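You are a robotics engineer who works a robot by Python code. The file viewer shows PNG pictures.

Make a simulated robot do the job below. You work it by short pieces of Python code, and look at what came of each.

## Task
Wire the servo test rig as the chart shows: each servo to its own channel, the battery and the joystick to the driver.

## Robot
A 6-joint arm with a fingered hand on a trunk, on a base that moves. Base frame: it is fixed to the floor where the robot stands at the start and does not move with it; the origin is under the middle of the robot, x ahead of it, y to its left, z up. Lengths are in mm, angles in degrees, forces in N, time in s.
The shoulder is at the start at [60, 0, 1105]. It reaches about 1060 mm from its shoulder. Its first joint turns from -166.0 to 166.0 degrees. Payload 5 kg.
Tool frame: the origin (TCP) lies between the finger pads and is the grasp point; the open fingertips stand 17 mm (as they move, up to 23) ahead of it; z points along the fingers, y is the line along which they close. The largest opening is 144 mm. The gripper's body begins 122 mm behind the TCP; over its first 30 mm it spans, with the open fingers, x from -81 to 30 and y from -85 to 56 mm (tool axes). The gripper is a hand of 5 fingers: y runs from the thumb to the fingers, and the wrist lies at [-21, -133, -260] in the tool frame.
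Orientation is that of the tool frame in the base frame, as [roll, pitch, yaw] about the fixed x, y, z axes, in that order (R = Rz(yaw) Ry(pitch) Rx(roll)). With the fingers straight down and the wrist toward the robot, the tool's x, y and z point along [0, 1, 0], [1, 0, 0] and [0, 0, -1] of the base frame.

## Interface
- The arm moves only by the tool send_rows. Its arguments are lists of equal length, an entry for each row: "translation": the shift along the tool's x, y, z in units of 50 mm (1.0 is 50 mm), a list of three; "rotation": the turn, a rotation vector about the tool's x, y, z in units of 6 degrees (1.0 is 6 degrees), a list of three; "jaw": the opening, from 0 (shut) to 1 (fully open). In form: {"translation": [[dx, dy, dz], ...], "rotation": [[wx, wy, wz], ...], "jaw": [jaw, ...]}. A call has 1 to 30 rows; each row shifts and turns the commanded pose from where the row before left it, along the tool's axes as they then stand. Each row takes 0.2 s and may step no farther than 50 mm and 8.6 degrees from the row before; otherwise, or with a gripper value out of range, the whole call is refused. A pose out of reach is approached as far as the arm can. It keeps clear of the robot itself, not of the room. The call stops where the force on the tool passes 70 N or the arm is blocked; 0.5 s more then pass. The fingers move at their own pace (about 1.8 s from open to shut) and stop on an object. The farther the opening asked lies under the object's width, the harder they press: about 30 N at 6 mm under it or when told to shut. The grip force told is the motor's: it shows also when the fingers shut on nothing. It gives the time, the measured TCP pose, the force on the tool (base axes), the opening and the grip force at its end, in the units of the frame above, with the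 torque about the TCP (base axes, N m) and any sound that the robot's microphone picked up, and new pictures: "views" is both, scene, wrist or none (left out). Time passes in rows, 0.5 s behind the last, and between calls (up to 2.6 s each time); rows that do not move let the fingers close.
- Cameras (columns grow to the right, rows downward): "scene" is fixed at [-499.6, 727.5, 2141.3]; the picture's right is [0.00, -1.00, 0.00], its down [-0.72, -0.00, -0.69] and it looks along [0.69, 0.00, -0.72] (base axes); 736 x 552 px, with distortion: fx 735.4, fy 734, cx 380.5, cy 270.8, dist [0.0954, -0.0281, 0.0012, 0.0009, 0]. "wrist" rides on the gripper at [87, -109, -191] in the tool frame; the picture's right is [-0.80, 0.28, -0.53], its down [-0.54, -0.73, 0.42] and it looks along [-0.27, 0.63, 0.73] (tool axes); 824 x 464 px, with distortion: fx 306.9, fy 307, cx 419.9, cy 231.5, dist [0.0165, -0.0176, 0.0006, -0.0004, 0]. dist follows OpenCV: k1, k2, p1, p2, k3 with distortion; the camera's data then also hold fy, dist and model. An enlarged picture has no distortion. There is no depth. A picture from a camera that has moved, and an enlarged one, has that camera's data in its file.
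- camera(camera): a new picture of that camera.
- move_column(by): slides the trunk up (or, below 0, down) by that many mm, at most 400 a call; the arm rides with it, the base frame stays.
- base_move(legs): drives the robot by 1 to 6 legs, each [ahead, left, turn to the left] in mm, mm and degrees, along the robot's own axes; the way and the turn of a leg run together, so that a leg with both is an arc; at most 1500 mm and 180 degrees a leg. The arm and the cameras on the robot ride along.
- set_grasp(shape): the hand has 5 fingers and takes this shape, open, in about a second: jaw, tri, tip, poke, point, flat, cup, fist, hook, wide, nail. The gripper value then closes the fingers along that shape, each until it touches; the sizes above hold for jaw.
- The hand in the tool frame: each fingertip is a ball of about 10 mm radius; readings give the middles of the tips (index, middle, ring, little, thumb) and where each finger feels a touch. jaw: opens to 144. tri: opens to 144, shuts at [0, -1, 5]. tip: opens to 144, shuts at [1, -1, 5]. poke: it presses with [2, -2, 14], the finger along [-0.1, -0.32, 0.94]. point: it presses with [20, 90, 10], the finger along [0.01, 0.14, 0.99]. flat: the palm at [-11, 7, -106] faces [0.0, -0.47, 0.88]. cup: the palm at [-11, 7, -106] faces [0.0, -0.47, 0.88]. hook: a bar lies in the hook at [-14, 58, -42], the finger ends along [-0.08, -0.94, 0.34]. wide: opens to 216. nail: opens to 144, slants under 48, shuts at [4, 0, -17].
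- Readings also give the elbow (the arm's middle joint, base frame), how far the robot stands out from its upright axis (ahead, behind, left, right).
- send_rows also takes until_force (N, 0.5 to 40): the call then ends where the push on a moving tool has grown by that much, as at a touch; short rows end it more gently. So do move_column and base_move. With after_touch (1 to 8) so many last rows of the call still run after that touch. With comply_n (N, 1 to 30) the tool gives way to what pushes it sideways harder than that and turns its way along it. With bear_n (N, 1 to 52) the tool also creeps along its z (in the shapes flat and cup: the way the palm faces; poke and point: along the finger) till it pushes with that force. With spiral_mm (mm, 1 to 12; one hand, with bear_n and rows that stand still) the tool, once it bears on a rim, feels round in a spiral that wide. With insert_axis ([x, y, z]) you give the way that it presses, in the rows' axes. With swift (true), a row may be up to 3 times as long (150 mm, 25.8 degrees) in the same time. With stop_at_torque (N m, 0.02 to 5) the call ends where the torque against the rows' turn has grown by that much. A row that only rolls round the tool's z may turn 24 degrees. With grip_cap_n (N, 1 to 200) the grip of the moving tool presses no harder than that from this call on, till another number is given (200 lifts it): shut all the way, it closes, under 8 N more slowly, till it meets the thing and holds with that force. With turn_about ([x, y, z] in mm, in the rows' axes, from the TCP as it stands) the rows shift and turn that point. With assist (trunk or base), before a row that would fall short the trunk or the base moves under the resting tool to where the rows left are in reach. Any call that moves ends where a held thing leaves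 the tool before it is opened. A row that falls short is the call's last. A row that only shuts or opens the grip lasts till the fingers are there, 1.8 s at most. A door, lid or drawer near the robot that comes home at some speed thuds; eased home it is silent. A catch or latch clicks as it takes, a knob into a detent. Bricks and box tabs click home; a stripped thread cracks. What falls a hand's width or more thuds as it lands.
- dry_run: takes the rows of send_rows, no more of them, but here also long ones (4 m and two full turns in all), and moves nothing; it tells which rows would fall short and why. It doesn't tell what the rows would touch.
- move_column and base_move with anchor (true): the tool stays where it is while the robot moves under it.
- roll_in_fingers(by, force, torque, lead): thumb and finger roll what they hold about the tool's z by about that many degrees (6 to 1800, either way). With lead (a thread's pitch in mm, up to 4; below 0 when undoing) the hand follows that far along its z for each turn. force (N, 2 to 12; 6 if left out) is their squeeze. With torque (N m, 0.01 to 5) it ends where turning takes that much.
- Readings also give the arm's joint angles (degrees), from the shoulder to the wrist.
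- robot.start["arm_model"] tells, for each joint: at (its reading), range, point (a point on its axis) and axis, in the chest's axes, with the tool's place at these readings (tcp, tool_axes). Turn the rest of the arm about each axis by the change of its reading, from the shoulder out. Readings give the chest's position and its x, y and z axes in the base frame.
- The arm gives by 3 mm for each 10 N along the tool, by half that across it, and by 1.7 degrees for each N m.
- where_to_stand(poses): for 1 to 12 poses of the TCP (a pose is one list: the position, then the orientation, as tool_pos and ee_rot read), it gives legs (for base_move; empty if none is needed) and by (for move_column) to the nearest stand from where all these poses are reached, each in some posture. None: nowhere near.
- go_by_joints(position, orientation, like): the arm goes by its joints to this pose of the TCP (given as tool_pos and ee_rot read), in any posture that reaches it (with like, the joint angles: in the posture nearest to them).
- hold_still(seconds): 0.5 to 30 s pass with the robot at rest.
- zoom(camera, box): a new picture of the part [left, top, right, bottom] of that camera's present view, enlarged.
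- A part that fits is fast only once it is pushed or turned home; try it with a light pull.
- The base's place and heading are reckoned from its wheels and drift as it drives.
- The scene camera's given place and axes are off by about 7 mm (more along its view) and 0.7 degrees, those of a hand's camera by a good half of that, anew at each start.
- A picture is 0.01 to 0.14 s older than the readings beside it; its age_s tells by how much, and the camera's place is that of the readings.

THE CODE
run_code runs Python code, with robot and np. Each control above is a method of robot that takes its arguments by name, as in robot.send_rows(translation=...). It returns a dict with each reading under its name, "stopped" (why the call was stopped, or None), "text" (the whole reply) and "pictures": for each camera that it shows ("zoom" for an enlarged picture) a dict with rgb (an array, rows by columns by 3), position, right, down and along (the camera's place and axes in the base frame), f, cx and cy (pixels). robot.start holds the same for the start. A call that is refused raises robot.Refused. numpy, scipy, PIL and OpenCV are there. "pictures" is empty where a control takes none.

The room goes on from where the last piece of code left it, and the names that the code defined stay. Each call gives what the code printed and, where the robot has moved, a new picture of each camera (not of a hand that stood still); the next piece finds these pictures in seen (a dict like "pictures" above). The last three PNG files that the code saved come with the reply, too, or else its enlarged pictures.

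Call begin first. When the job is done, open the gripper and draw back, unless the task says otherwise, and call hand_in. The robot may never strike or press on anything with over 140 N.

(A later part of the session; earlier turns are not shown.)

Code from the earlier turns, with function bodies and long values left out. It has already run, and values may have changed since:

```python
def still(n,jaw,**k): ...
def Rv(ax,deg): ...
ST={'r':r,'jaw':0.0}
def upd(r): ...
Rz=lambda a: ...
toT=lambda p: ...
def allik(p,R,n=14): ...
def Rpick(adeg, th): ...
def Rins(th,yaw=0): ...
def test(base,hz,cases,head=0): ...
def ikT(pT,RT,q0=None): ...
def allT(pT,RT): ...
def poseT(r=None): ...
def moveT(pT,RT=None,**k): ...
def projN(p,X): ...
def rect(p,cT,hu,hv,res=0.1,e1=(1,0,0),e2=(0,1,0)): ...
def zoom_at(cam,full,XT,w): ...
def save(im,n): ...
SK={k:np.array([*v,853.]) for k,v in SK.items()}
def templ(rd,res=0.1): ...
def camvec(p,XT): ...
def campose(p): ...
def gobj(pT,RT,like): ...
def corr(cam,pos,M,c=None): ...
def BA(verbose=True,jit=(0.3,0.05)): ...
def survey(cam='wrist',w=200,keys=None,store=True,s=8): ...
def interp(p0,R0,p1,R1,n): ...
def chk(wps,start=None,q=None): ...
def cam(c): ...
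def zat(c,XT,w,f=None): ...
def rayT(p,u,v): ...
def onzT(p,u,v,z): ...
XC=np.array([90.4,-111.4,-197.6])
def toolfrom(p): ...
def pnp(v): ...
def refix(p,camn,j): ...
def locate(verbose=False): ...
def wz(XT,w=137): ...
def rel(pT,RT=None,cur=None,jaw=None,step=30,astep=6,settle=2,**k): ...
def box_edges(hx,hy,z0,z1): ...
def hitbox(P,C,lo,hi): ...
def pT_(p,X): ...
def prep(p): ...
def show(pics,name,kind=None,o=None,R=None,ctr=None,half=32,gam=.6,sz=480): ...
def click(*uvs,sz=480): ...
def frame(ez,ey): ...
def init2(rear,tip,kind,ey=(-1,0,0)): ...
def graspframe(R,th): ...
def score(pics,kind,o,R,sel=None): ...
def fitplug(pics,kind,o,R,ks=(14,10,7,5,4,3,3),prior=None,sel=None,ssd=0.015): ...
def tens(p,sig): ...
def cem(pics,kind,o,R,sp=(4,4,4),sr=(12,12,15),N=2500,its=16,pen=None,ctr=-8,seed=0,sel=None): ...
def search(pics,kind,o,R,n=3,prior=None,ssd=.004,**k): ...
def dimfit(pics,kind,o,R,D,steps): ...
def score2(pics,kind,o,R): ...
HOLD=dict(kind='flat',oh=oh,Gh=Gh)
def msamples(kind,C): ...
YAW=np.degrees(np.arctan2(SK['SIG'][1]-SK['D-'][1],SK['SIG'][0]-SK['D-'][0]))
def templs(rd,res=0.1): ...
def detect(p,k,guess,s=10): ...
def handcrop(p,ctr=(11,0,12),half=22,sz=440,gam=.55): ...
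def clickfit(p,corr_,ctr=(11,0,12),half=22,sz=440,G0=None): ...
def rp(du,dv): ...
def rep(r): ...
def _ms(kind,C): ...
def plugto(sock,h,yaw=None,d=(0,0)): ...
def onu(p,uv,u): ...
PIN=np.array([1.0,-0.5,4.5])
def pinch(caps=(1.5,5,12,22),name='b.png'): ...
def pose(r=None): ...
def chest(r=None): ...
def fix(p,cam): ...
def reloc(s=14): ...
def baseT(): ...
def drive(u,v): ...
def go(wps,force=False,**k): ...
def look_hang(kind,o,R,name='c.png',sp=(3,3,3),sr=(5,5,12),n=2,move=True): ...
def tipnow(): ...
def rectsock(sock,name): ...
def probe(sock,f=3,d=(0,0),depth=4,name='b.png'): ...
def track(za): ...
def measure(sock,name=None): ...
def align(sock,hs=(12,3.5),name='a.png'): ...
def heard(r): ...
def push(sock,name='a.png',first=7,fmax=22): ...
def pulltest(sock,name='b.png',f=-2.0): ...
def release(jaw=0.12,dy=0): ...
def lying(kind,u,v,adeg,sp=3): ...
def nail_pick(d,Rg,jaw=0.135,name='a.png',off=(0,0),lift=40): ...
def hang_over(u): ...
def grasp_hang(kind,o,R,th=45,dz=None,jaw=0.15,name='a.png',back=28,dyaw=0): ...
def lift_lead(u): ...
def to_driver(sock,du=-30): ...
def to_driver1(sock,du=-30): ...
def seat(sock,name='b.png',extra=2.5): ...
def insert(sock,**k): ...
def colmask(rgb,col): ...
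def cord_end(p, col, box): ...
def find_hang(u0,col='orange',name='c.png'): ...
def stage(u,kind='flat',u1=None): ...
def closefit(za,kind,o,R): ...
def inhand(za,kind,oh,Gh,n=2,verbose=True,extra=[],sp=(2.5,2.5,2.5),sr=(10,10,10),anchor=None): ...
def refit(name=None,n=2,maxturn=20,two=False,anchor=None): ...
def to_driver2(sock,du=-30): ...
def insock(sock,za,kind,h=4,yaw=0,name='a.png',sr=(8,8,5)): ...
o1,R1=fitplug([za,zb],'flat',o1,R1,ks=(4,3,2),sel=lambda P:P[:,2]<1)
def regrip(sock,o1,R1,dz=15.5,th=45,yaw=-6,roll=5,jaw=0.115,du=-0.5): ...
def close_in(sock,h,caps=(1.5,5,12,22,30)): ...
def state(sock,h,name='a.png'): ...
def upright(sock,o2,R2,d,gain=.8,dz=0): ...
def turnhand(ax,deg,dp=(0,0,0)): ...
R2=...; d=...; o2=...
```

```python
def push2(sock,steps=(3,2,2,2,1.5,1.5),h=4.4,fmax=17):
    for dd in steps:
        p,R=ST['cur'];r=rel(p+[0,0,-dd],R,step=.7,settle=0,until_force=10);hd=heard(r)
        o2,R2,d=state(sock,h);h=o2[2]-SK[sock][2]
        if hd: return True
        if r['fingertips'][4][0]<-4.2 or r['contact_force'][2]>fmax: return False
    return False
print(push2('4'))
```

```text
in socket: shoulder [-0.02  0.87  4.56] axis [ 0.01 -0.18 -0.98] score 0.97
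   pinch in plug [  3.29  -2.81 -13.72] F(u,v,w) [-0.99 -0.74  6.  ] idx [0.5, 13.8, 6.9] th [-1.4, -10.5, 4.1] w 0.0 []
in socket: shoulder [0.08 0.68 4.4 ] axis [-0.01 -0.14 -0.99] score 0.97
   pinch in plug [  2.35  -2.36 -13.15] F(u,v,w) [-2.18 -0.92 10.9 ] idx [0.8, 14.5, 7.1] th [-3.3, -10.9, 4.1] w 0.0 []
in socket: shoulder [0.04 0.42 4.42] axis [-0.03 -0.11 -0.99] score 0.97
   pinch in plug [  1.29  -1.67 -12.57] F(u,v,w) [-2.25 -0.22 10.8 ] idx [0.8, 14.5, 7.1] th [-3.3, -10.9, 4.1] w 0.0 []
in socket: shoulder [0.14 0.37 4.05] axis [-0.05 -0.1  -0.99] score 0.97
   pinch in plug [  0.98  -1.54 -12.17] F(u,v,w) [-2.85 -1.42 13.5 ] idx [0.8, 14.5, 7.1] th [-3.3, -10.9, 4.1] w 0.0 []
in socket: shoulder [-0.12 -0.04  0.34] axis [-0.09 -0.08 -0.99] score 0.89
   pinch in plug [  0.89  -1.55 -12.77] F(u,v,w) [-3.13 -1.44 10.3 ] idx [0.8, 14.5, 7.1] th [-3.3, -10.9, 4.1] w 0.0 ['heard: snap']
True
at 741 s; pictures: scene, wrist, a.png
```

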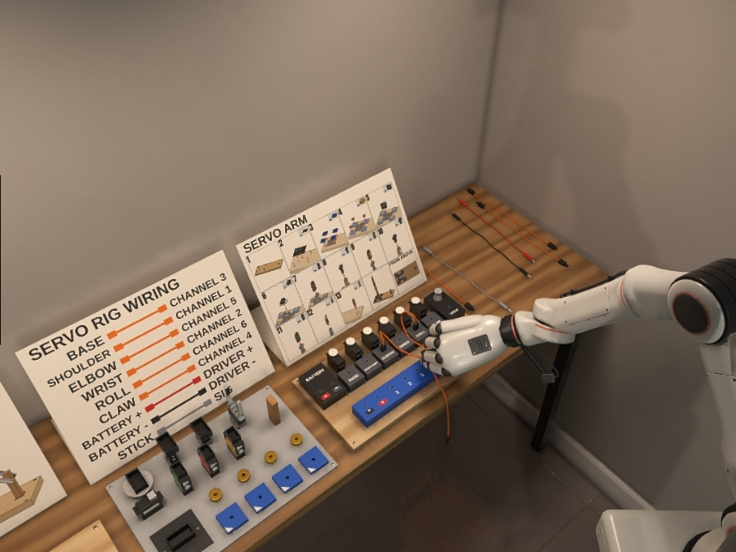

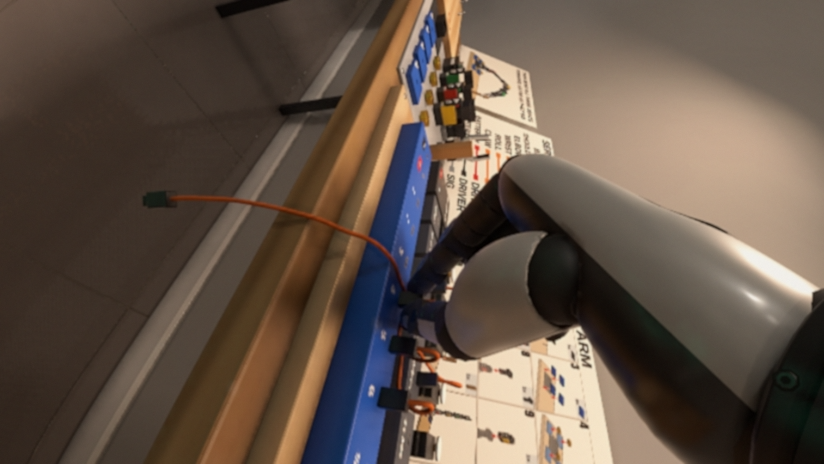

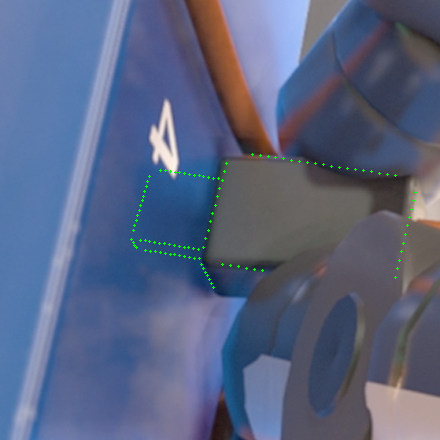

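```python
import inspect
print(ST.get('cur'), ST['r']['contact_force'])
if not ST.get('cur'): ST['cur']=poseT()
seat('4','b.png',extra=1.5)
o2,R2,d=state('4',0.3,'a.png')
```

```text
(array([-161.24,  762.12,  882.4 ]), array([[-0.16, -0.99, -0.02],
       [-0.7 ,  0.1 ,  0.7 ],
       [-0.69,  0.12, -0.71]])) [-3.1, 1.5, 10.3]
seat [-3.4, 2.0, 12.6] [[0.3, 7.9, 7.3], None, None, None, [-1.8, -2.9, 5.5]]
pull: up 9.8 [-0.69, -0.28, -1.97] []
in socket: shoulder [-0.21 -0.06  1.02] axis [-0.13 -0.02 -0.99] score 0.91
   pinch in plug [  0.26  -1.06 -15.08] F(u,v,w) [ 0.32 -0.39 -0.5 ] idx [1.5, 13.9, 6.9] th [-1.3, -12.3, 5.2] w 0.0 []
at 752 s; pictures: scene, wrist, b.png, a.png
```

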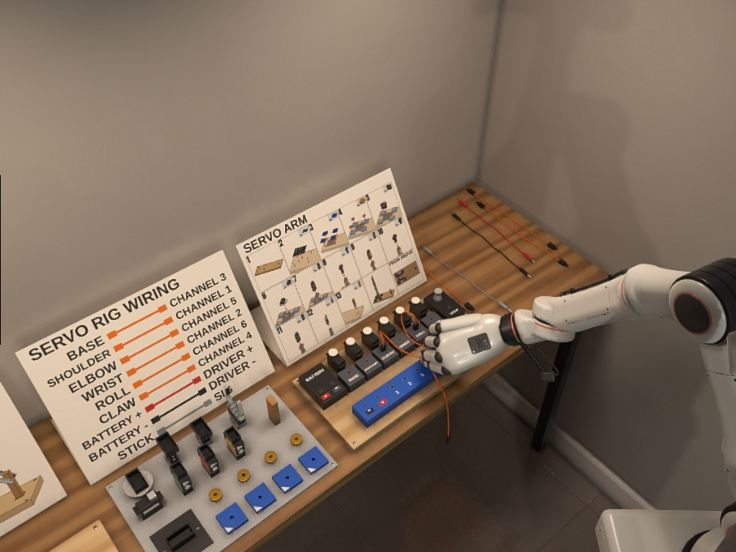

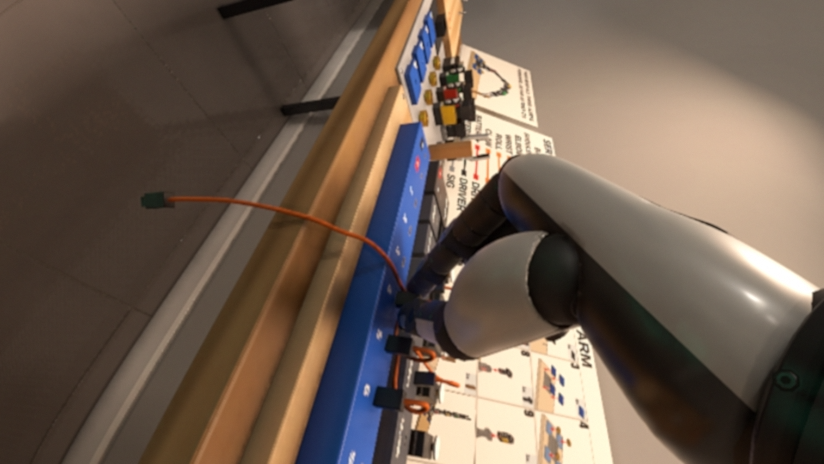

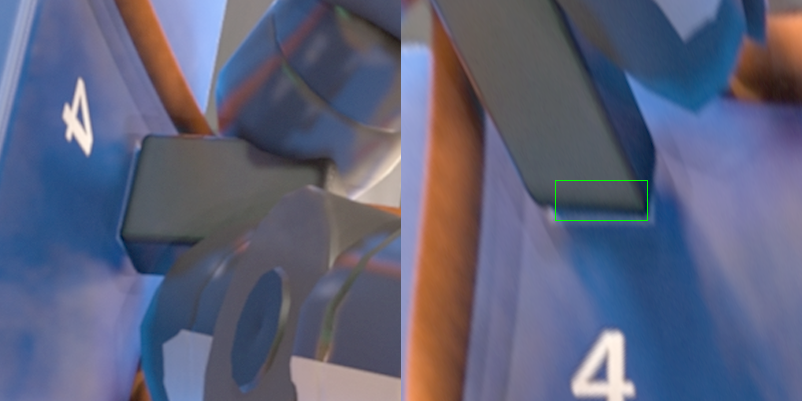

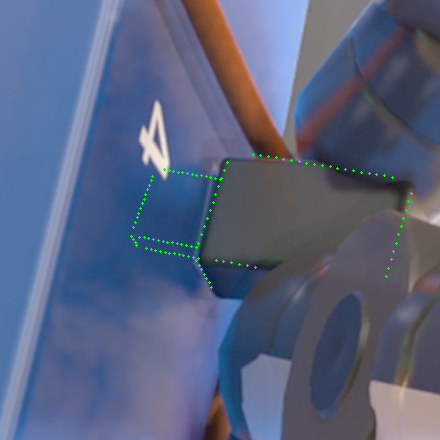

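```python
release(jaw=0.115,dy=1.0)
upd(robot.hold_still(seconds=0.5));locate()
za=wz(SK['5']+[0,0,8],180)
show([za],'a.png',ctr=SK['5']+[0,0,8],half=60,sz=700)
for s_ in ['4','5','6']:
    z=wz(SK[s_]+[0,0,8],137);insock(s_,z,'flat',h=0.3,name='b.png' if s_=='4' else 'c.png')
```

```text
{'contact_force': [-3.0, 1.6, -0.1], 'touch': [None, None, None, None, [-3.1, -32.3, 1.9]], 'width': 16.7, 'gripper_force': 0.0} [] None
in socket: shoulder [ 0.37 -0.03 -0.87] axis [-0.01 -0.1  -0.99] score 1.00
in socket: shoulder [ 0.32 -0.23 -1.13] axis [-0.07 -0.19 -0.98] score 1.00
in socket: shoulder [ 0.14 -0.17 -0.78] axis [-0.02 -0.07 -1.  ] score 1.00
at 760 s; pictures: scene, wrist, a.png, b.png, c.png
```

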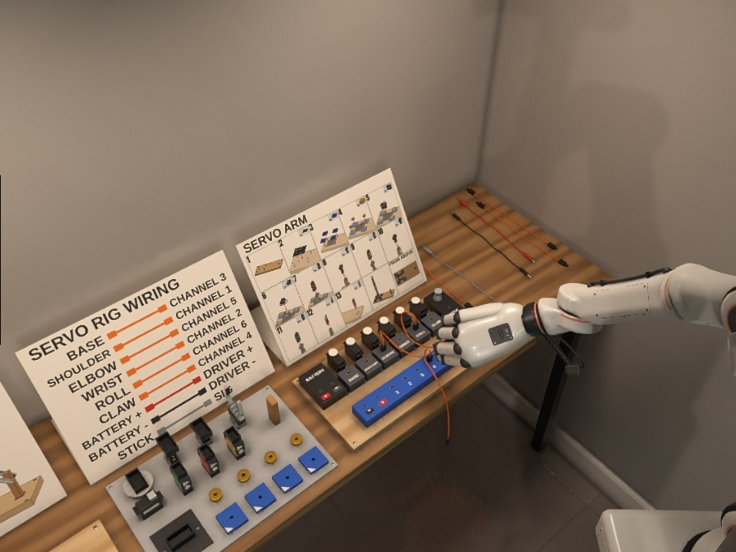

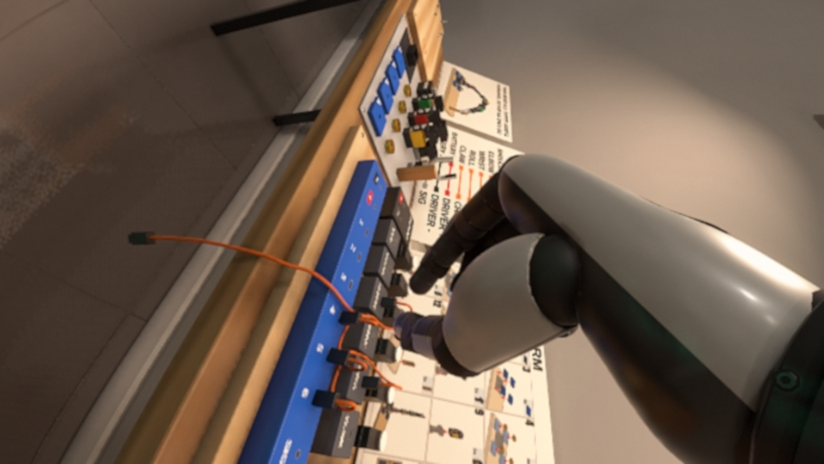

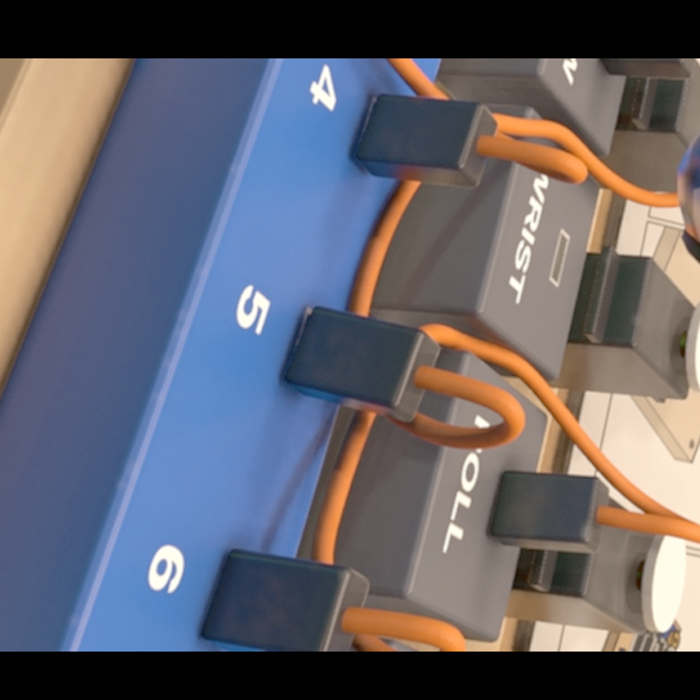

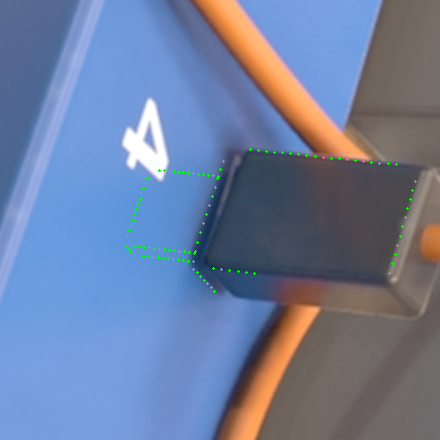

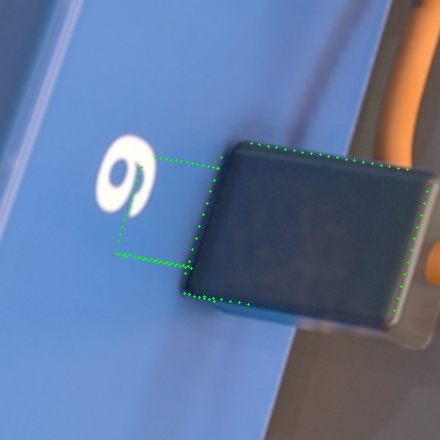

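```python
p,R=ST['cur'];print(p)
go([([-170,650,960],Rins(35))],step=15,astep=4,settle=0)
kind,o,R,s=find_hang(-190)
```

```text
[-160.96  717.17  955.98]
cord end [-187.8   662.48  715.25] [0.31, 0.31]
hang flat [-188.29  661.91  695.02] score 0.89 axis [-0.  0. -1.] yaw 38.1
at 767 s; pictures: scene, wrist, c.png
```

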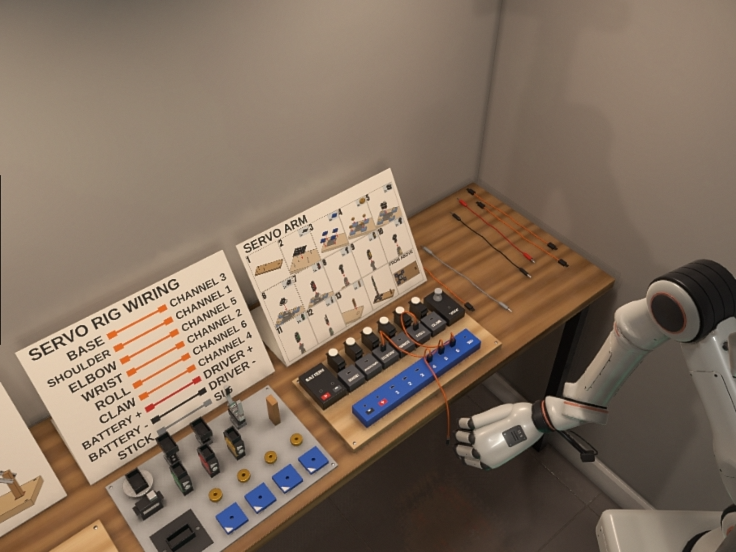

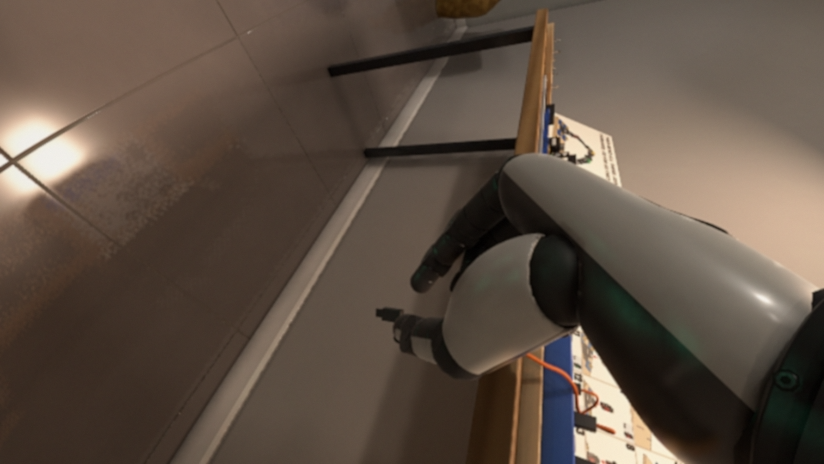

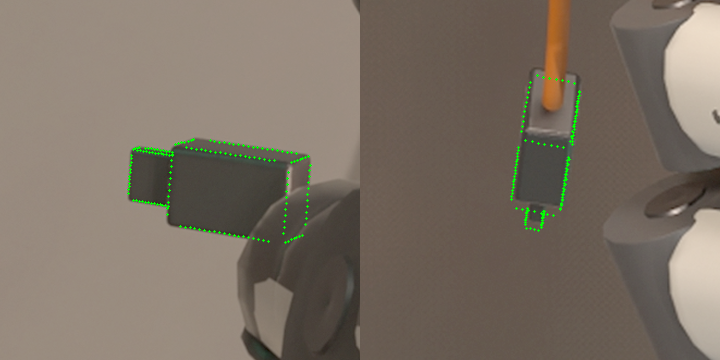

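```python
grasp_hang(kind,o,R,th=43,dz=15.3,dyaw=-5)
```

```text
pinch point in plug frame [ -0.6    0.54 -13.51] score 0.99 scale 1.002
at 773 s; pictures: scene, wrist, a.png
```

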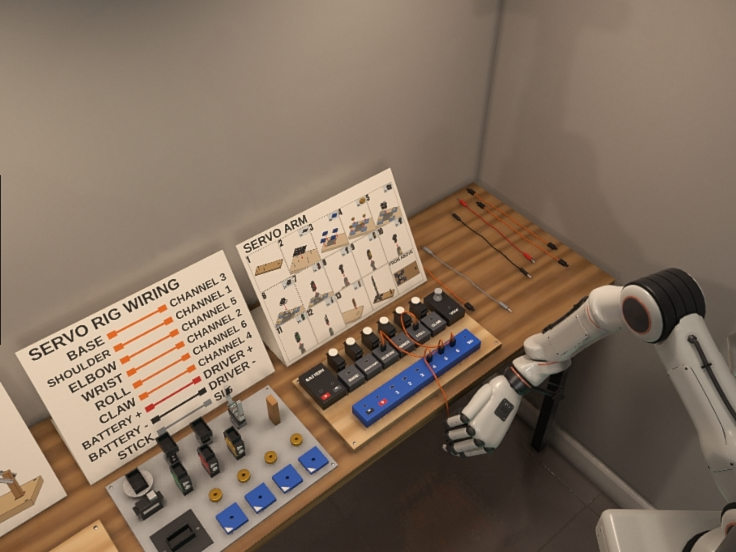

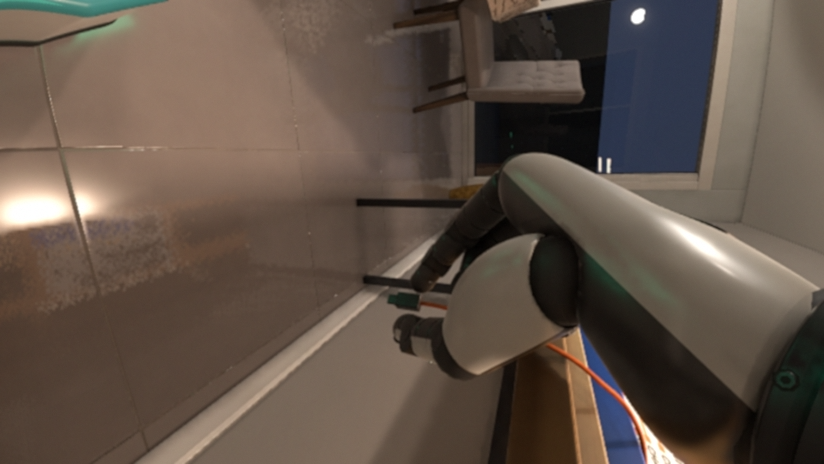

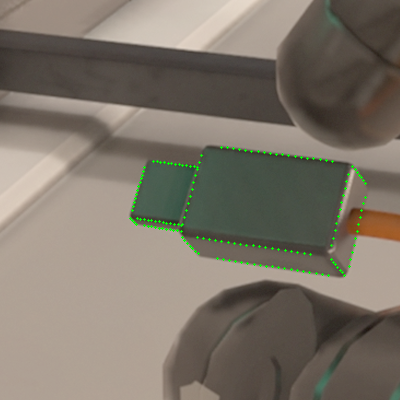

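```python
pinch();HOLD['yaw']=0;print(HOLD)
```

```text
1.5 11.7 1.9 [[1.8, 5.0, 5.8], None, None, None, [0.1, -6.3, 4.4]]
5 10.3 4.8 [[1.7, 4.9, 4.4], None, None, None, [0.7, -6.9, 3.9]]
12 10.3 12.2 [[1.4, 5.2, 5.4], None, None, None, [0.8, -7.4, 4.1]]
22 8.6 22.3 [[1.5, 5.3, 5.0], None, None, None, [0.4, -5.8, 4.3]]
score 0.98 scale 1.000 shoulder [11.48 -1.35 15.31] axis [ 0.73 -0.08  0.68] theta 47.4 ey [ 0.13  0.99 -0.03] pinch in plug [  0.78   0.1  -15.05]
{'kind': 'flat', 'oh': array([11.48, -1.35, 15.31]), 'Gh': array([[ 0.67,  0.13,  0.73],
       [-0.11,  0.99, -0.08],
       [-0.74, -0.03,  0.68]]), 'yaw': 0}
at 776 s; pictures: scene, wrist, b.png
```

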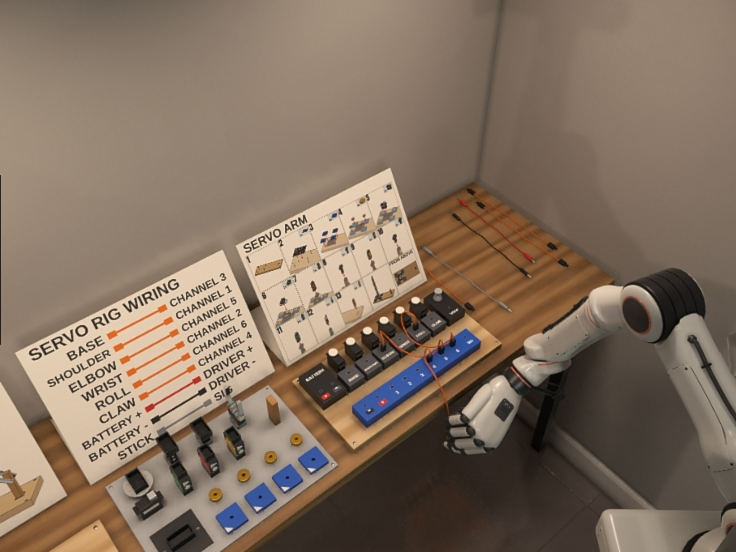

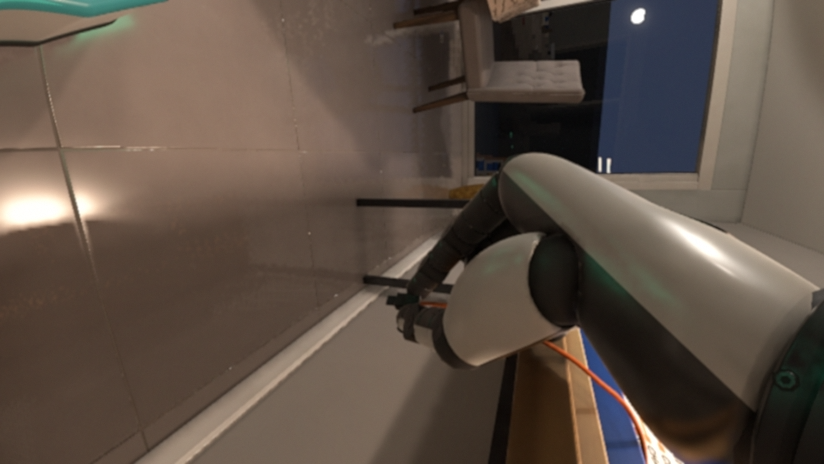

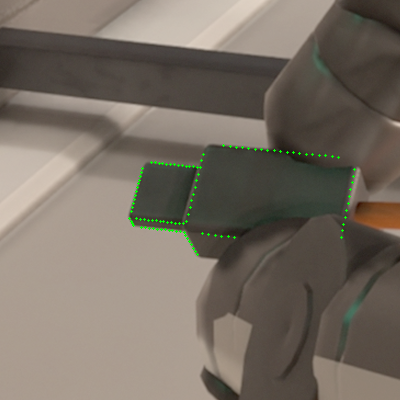

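```python
u=-186
go([([u,632,740],Rins(43,15)),([u,628,850],Rins(32)),([u,670,970],Rins(32)),([-170,740,1060],Rins(35))],step=14,astep=3,settle=0)
rep(ST['r']);upd(still(3,0,grip_cap_n=30));refit('b.png',two=True)
show([zat('scene',np.array([-150,790,930.]),160)],'a.png',ctr=np.array([-150,790,930.]),half=160,sz=700)
```

```text
{'contact_force': [0.6, 0.0, 0.0], 'touch': [[0.6, 6.0, 4.8], None, None, None, [-0.3, -6.0, 3.9]], 'width': 8.1, 'gripper_force': 22.1} [] None
score 0.79 scale 1.000 shoulder [10.67  0.41 18.35] axis [ 0.72 -0.06  0.69] theta 45.9 ey [0.   1.   0.08] pinch in plug [  3.07  -1.43 -16.7 ]
  turned 9.6 since last sockets 12
Traceback (most recent call last):
  File "code109", line 3, in <module>
    rep(ST['r']);upd(still(3,0,grip_cap_n=30));refit('b.png',two=True)
                                               ~~~~~^^^^^^^^^^^^^^^^^^
  File "code89", line 22, in refit
    if ST['score']<.87 or turn>maxturn: raise RuntimeError('check the held plug')
                                        ^^^^^^^^^^^^^^^^^^^^^^^^^^^^^^^^^^^^^^^^^
RuntimeError: check the held plug
at 786 s; pictures: scene, wrist, b.png
```

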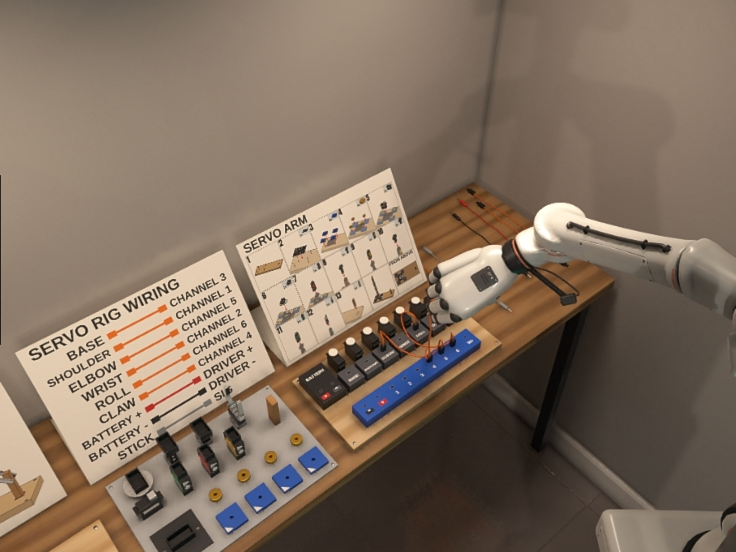

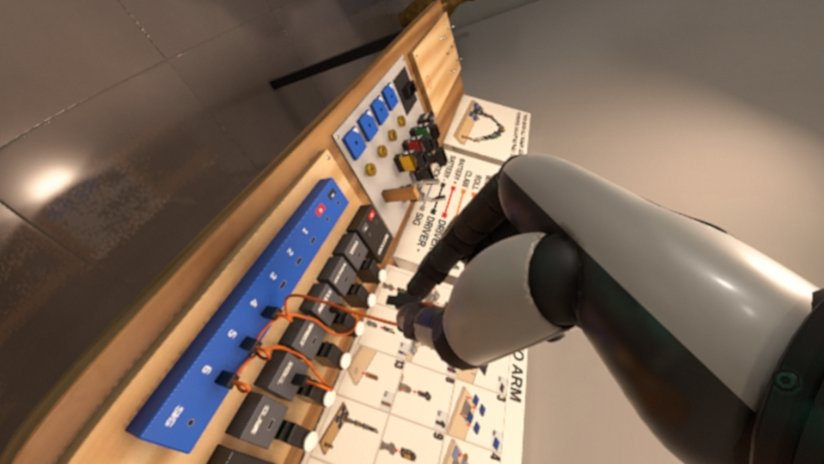

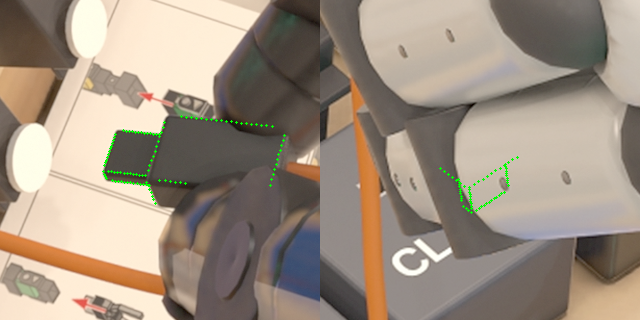

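```python
refit('b.png',anchor=.5)
c=np.array([-150,790,930.])
show([zat('scene',c,160)],'a.png',ctr=c,half=150,sz=700)
show([wz(c,400)],'c.png',ctr=c,half=130,sz=700)
```

```text
score 0.97 scale 1.000 shoulder [11.62 -1.14 15.38] axis [ 0.75 -0.08  0.66] theta 48.5 ey [ 0.11  0.99 -0.01] pinch in plug [  1.01   0.15 -15.38]
  turned 2.0 since last sockets 12
at 786 s; pictures: b.png, a.png, c.png
```

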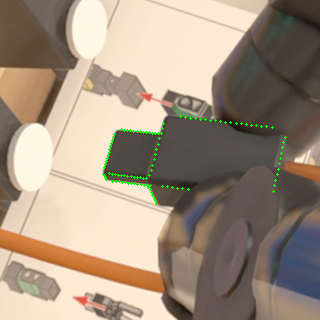

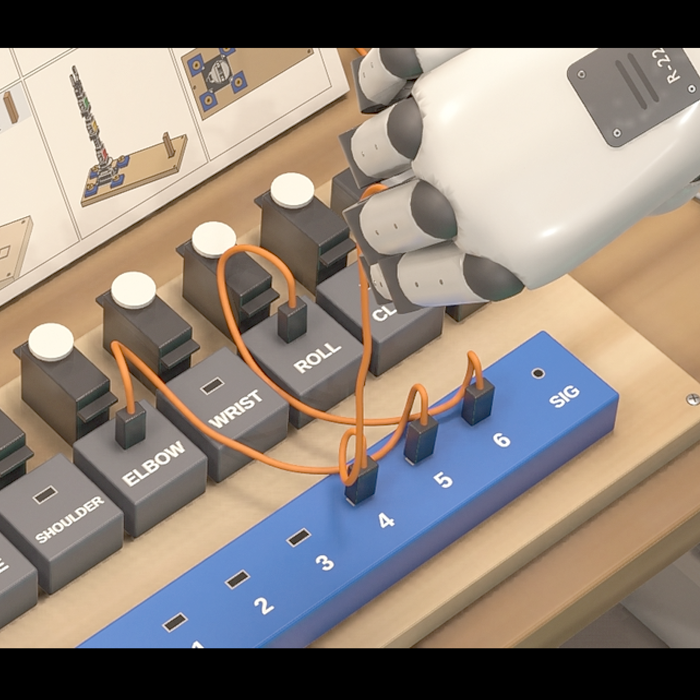

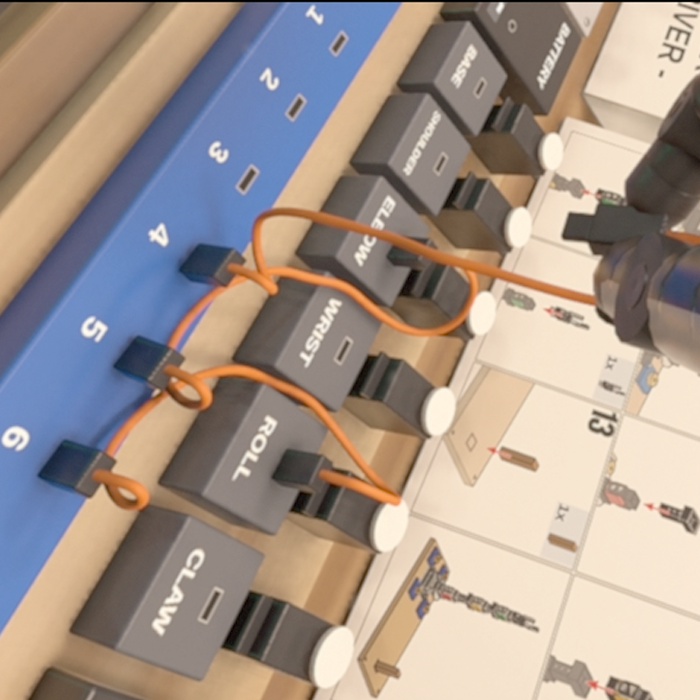

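```python
pt,Rt=plugto('CLAW',30);print(pt,Rt@XC+pt)
go([([-140,790,1070],Rins(38)),([-85,800,1030],Rins(42)),([-70,800,975],Rins(45)),(pt+[3,-15,18],Rt),(pt,Rt)],step=10,astep=3,settle=0,until_force=4);upd(still(2,0))
refit('b.png',anchor=.5)
c=SK['CLAW']+[-20,-30,20]
show([zat('scene',c,130)],'a.png',ctr=c,half=110,sz=600)
show([wz(c,300)],'c.png',ctr=c,half=80,sz=600)
```

```text
[-77.04 847.54 922.53] [ 22.83 631.52 977.2 ]
score 0.97 scale 0.998 shoulder [11.44 -1.06 15.6 ] axis [ 0.77 -0.09  0.63] theta 50.5 ey [0.1  0.99 0.01] pinch in plug [  1.79  -0.26 -15.21]
  turned 2.3 since last sockets 12
at 799 s; pictures: scene, wrist, b.png, a.png, c.png
```

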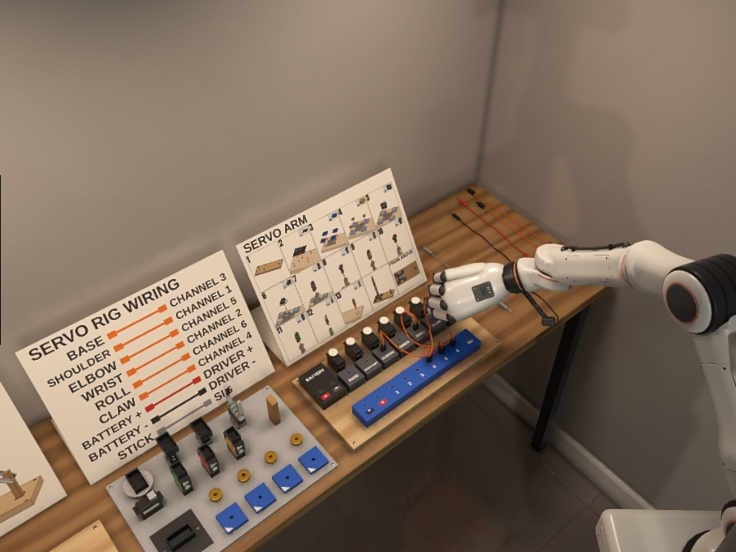

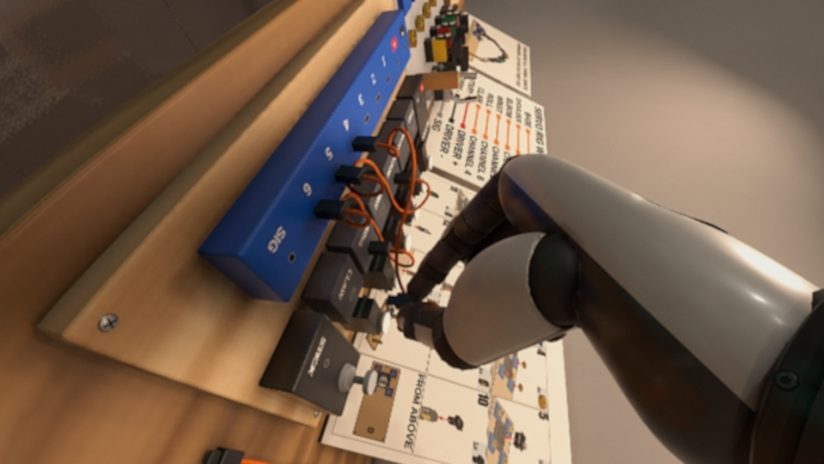

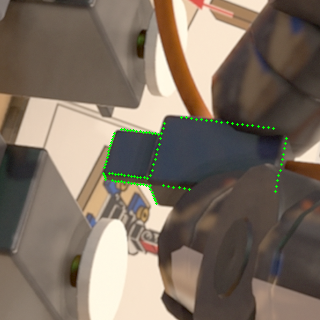

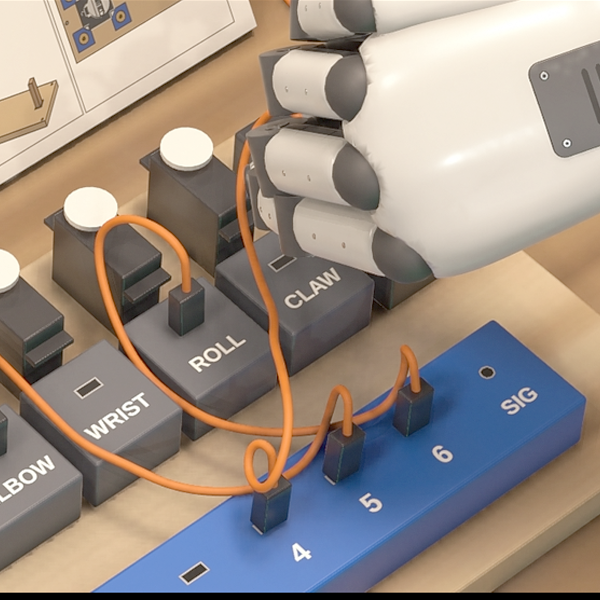

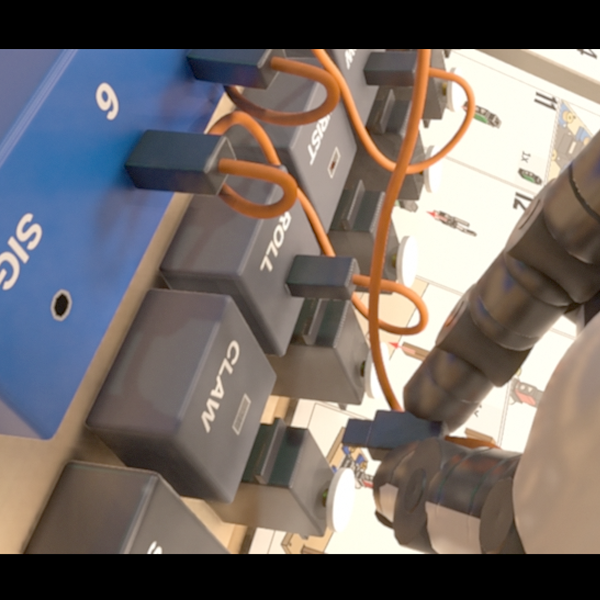

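```python
align('CLAW');rep(ST['r'])
```

```text
track score 0.96 shift [ 0.03 -0.02  0.05] turn 1.5
  n 10 tip-socket [-0.21  1.   11.78] axis [ 0.02  0.02 -1.  ] twist 0.7
  track score 0.95 shift [ 0.03 -0.04  0.05] turn 0.4
  n 9 tip-socket [ 0.36 -0.97  2.98] axis [-0.01  0.   -1.  ] twist 0.4
{'contact_force': [1.2, 0.8, 1.2], 'touch': [[1.0, 6.2, 5.1], None, None, None, [1.1, -6.3, 4.3]], 'width': 7.3, 'gripper_force': 30.1} [] None
at 802 s; pictures: scene, wrist, a.png
```

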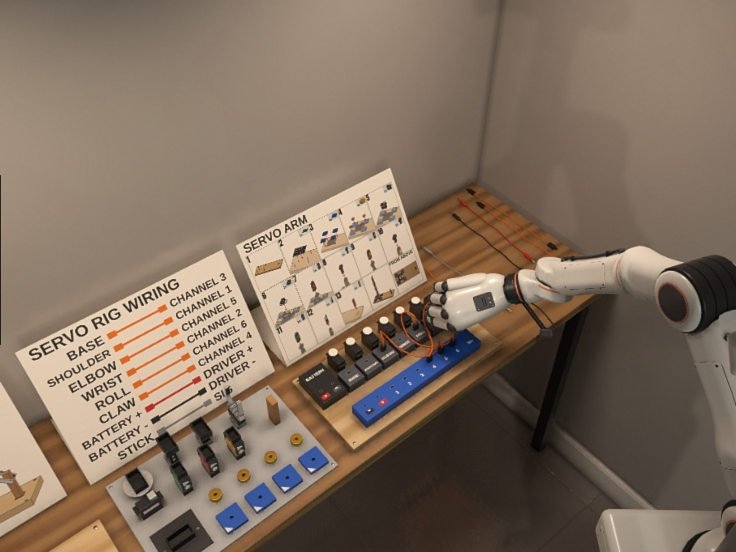

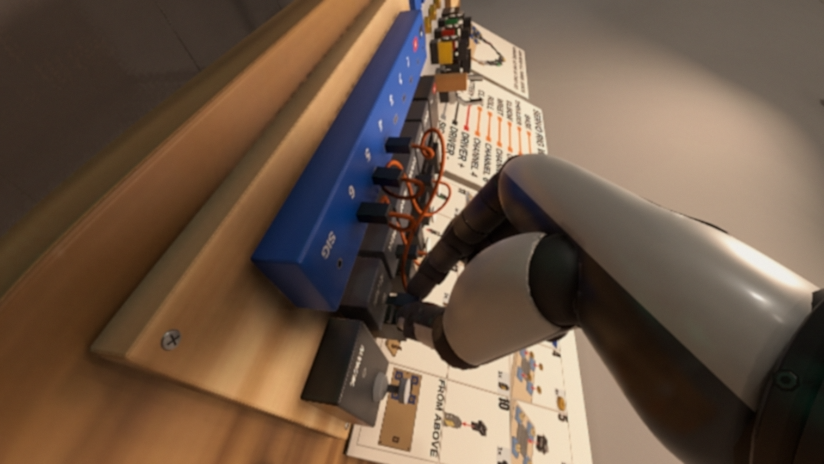

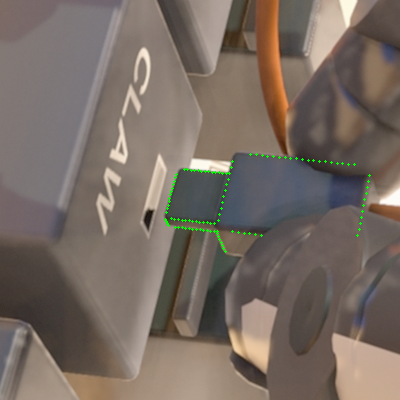

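```python
probe('CLAW',name='a.png')
```

```text
STOP stopped in row 9: the force on the tool changed by as much as was asked; the commanded pose now lies on the row's line, as far along as the tool got
{'contact_force': [-0.1, 0.9, 1.1], 'touch': [[2.0, 5.7, 4.7], None, None, None, [0.2, -5.2, 3.5]], 'width': 7.3, 'gripper_force': 30.1} [] stopped in row 9: the force on the tool changed by as much as was asked; the commanded pose now lies on the row's line, as far along as the tool got
tip by hand pose [-0.37 -0.01 -1.93] 9
at 805 s; pictures: scene, wrist, a.png
```

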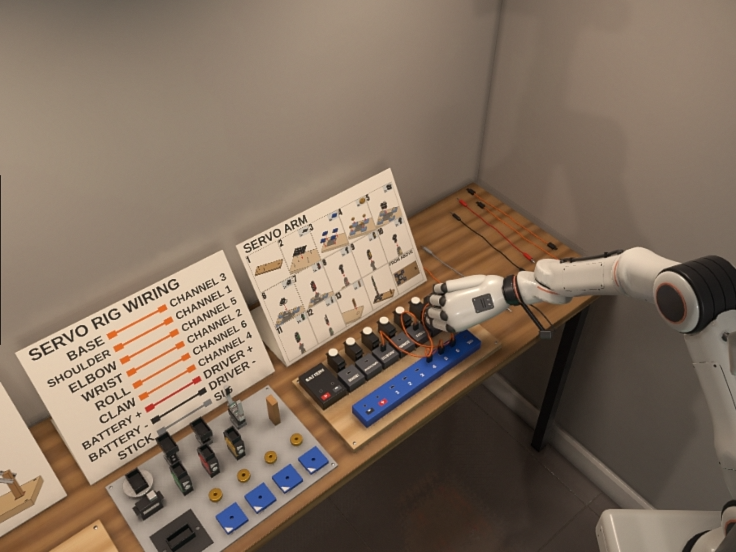

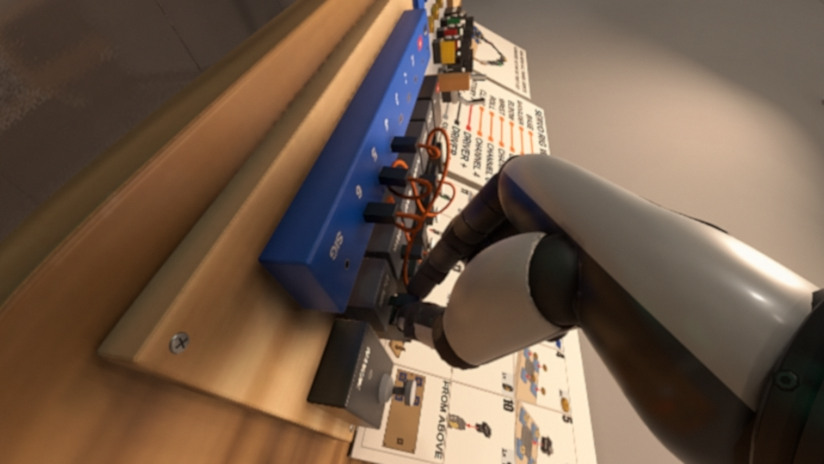

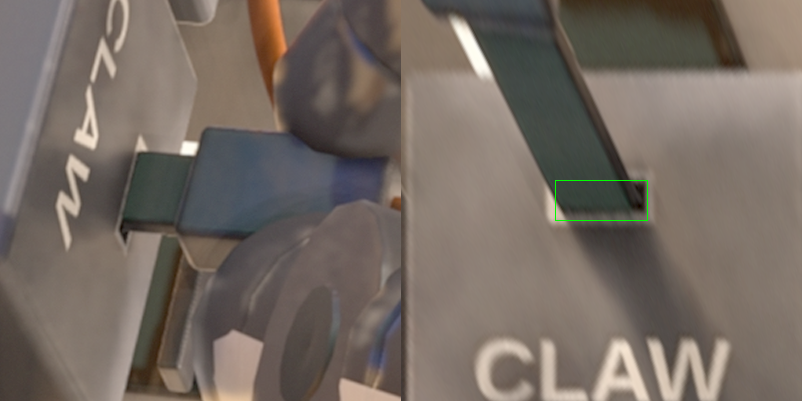

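```python
if not ST.get('cur'): ST['cur']=poseT()
ok=push('CLAW',name='b.png',fmax=20);print(ok, ST['r']['fingertips'])
if ok: seat('CLAW','c.png',extra=2)
```

```text
push 7 [-0.7, 0.3, 9.2] [] [[1.0, 6.3, 5.7], None, None, None, [-0.9, -6.2, 4.2]]
push 9 [-1.5, -0.3, 8.7] [] [[1.2, 6.4, 5.1], None, None, None, [0.3, -6.0, 3.7]]
push 11 [-1.7, 0.6, 6.9] ['heard: snap'] [[1.3, 6.1, 5.6], None, None, None, [-0.2, -6.5, 4.3]]
tip by hand pose [-0.08  0.85 -8.85]
True [[1.5, 12.0, 4.7], [-12.0, -2.9, -83.9], [-35.5, -5.7, -92.8], [-53.0, -7.8, -100.2], [0.4, -13.9, 3.1]]
seat [-1.1, 0.4, 10.6] [[0.6, 5.8, 4.8], None, None, None, [0.2, -6.2, 3.8]]
pull: up 7.7 [0.09, 0.62, -1.68] []
at 817 s; pictures: scene, wrist, b.png, c.png
```

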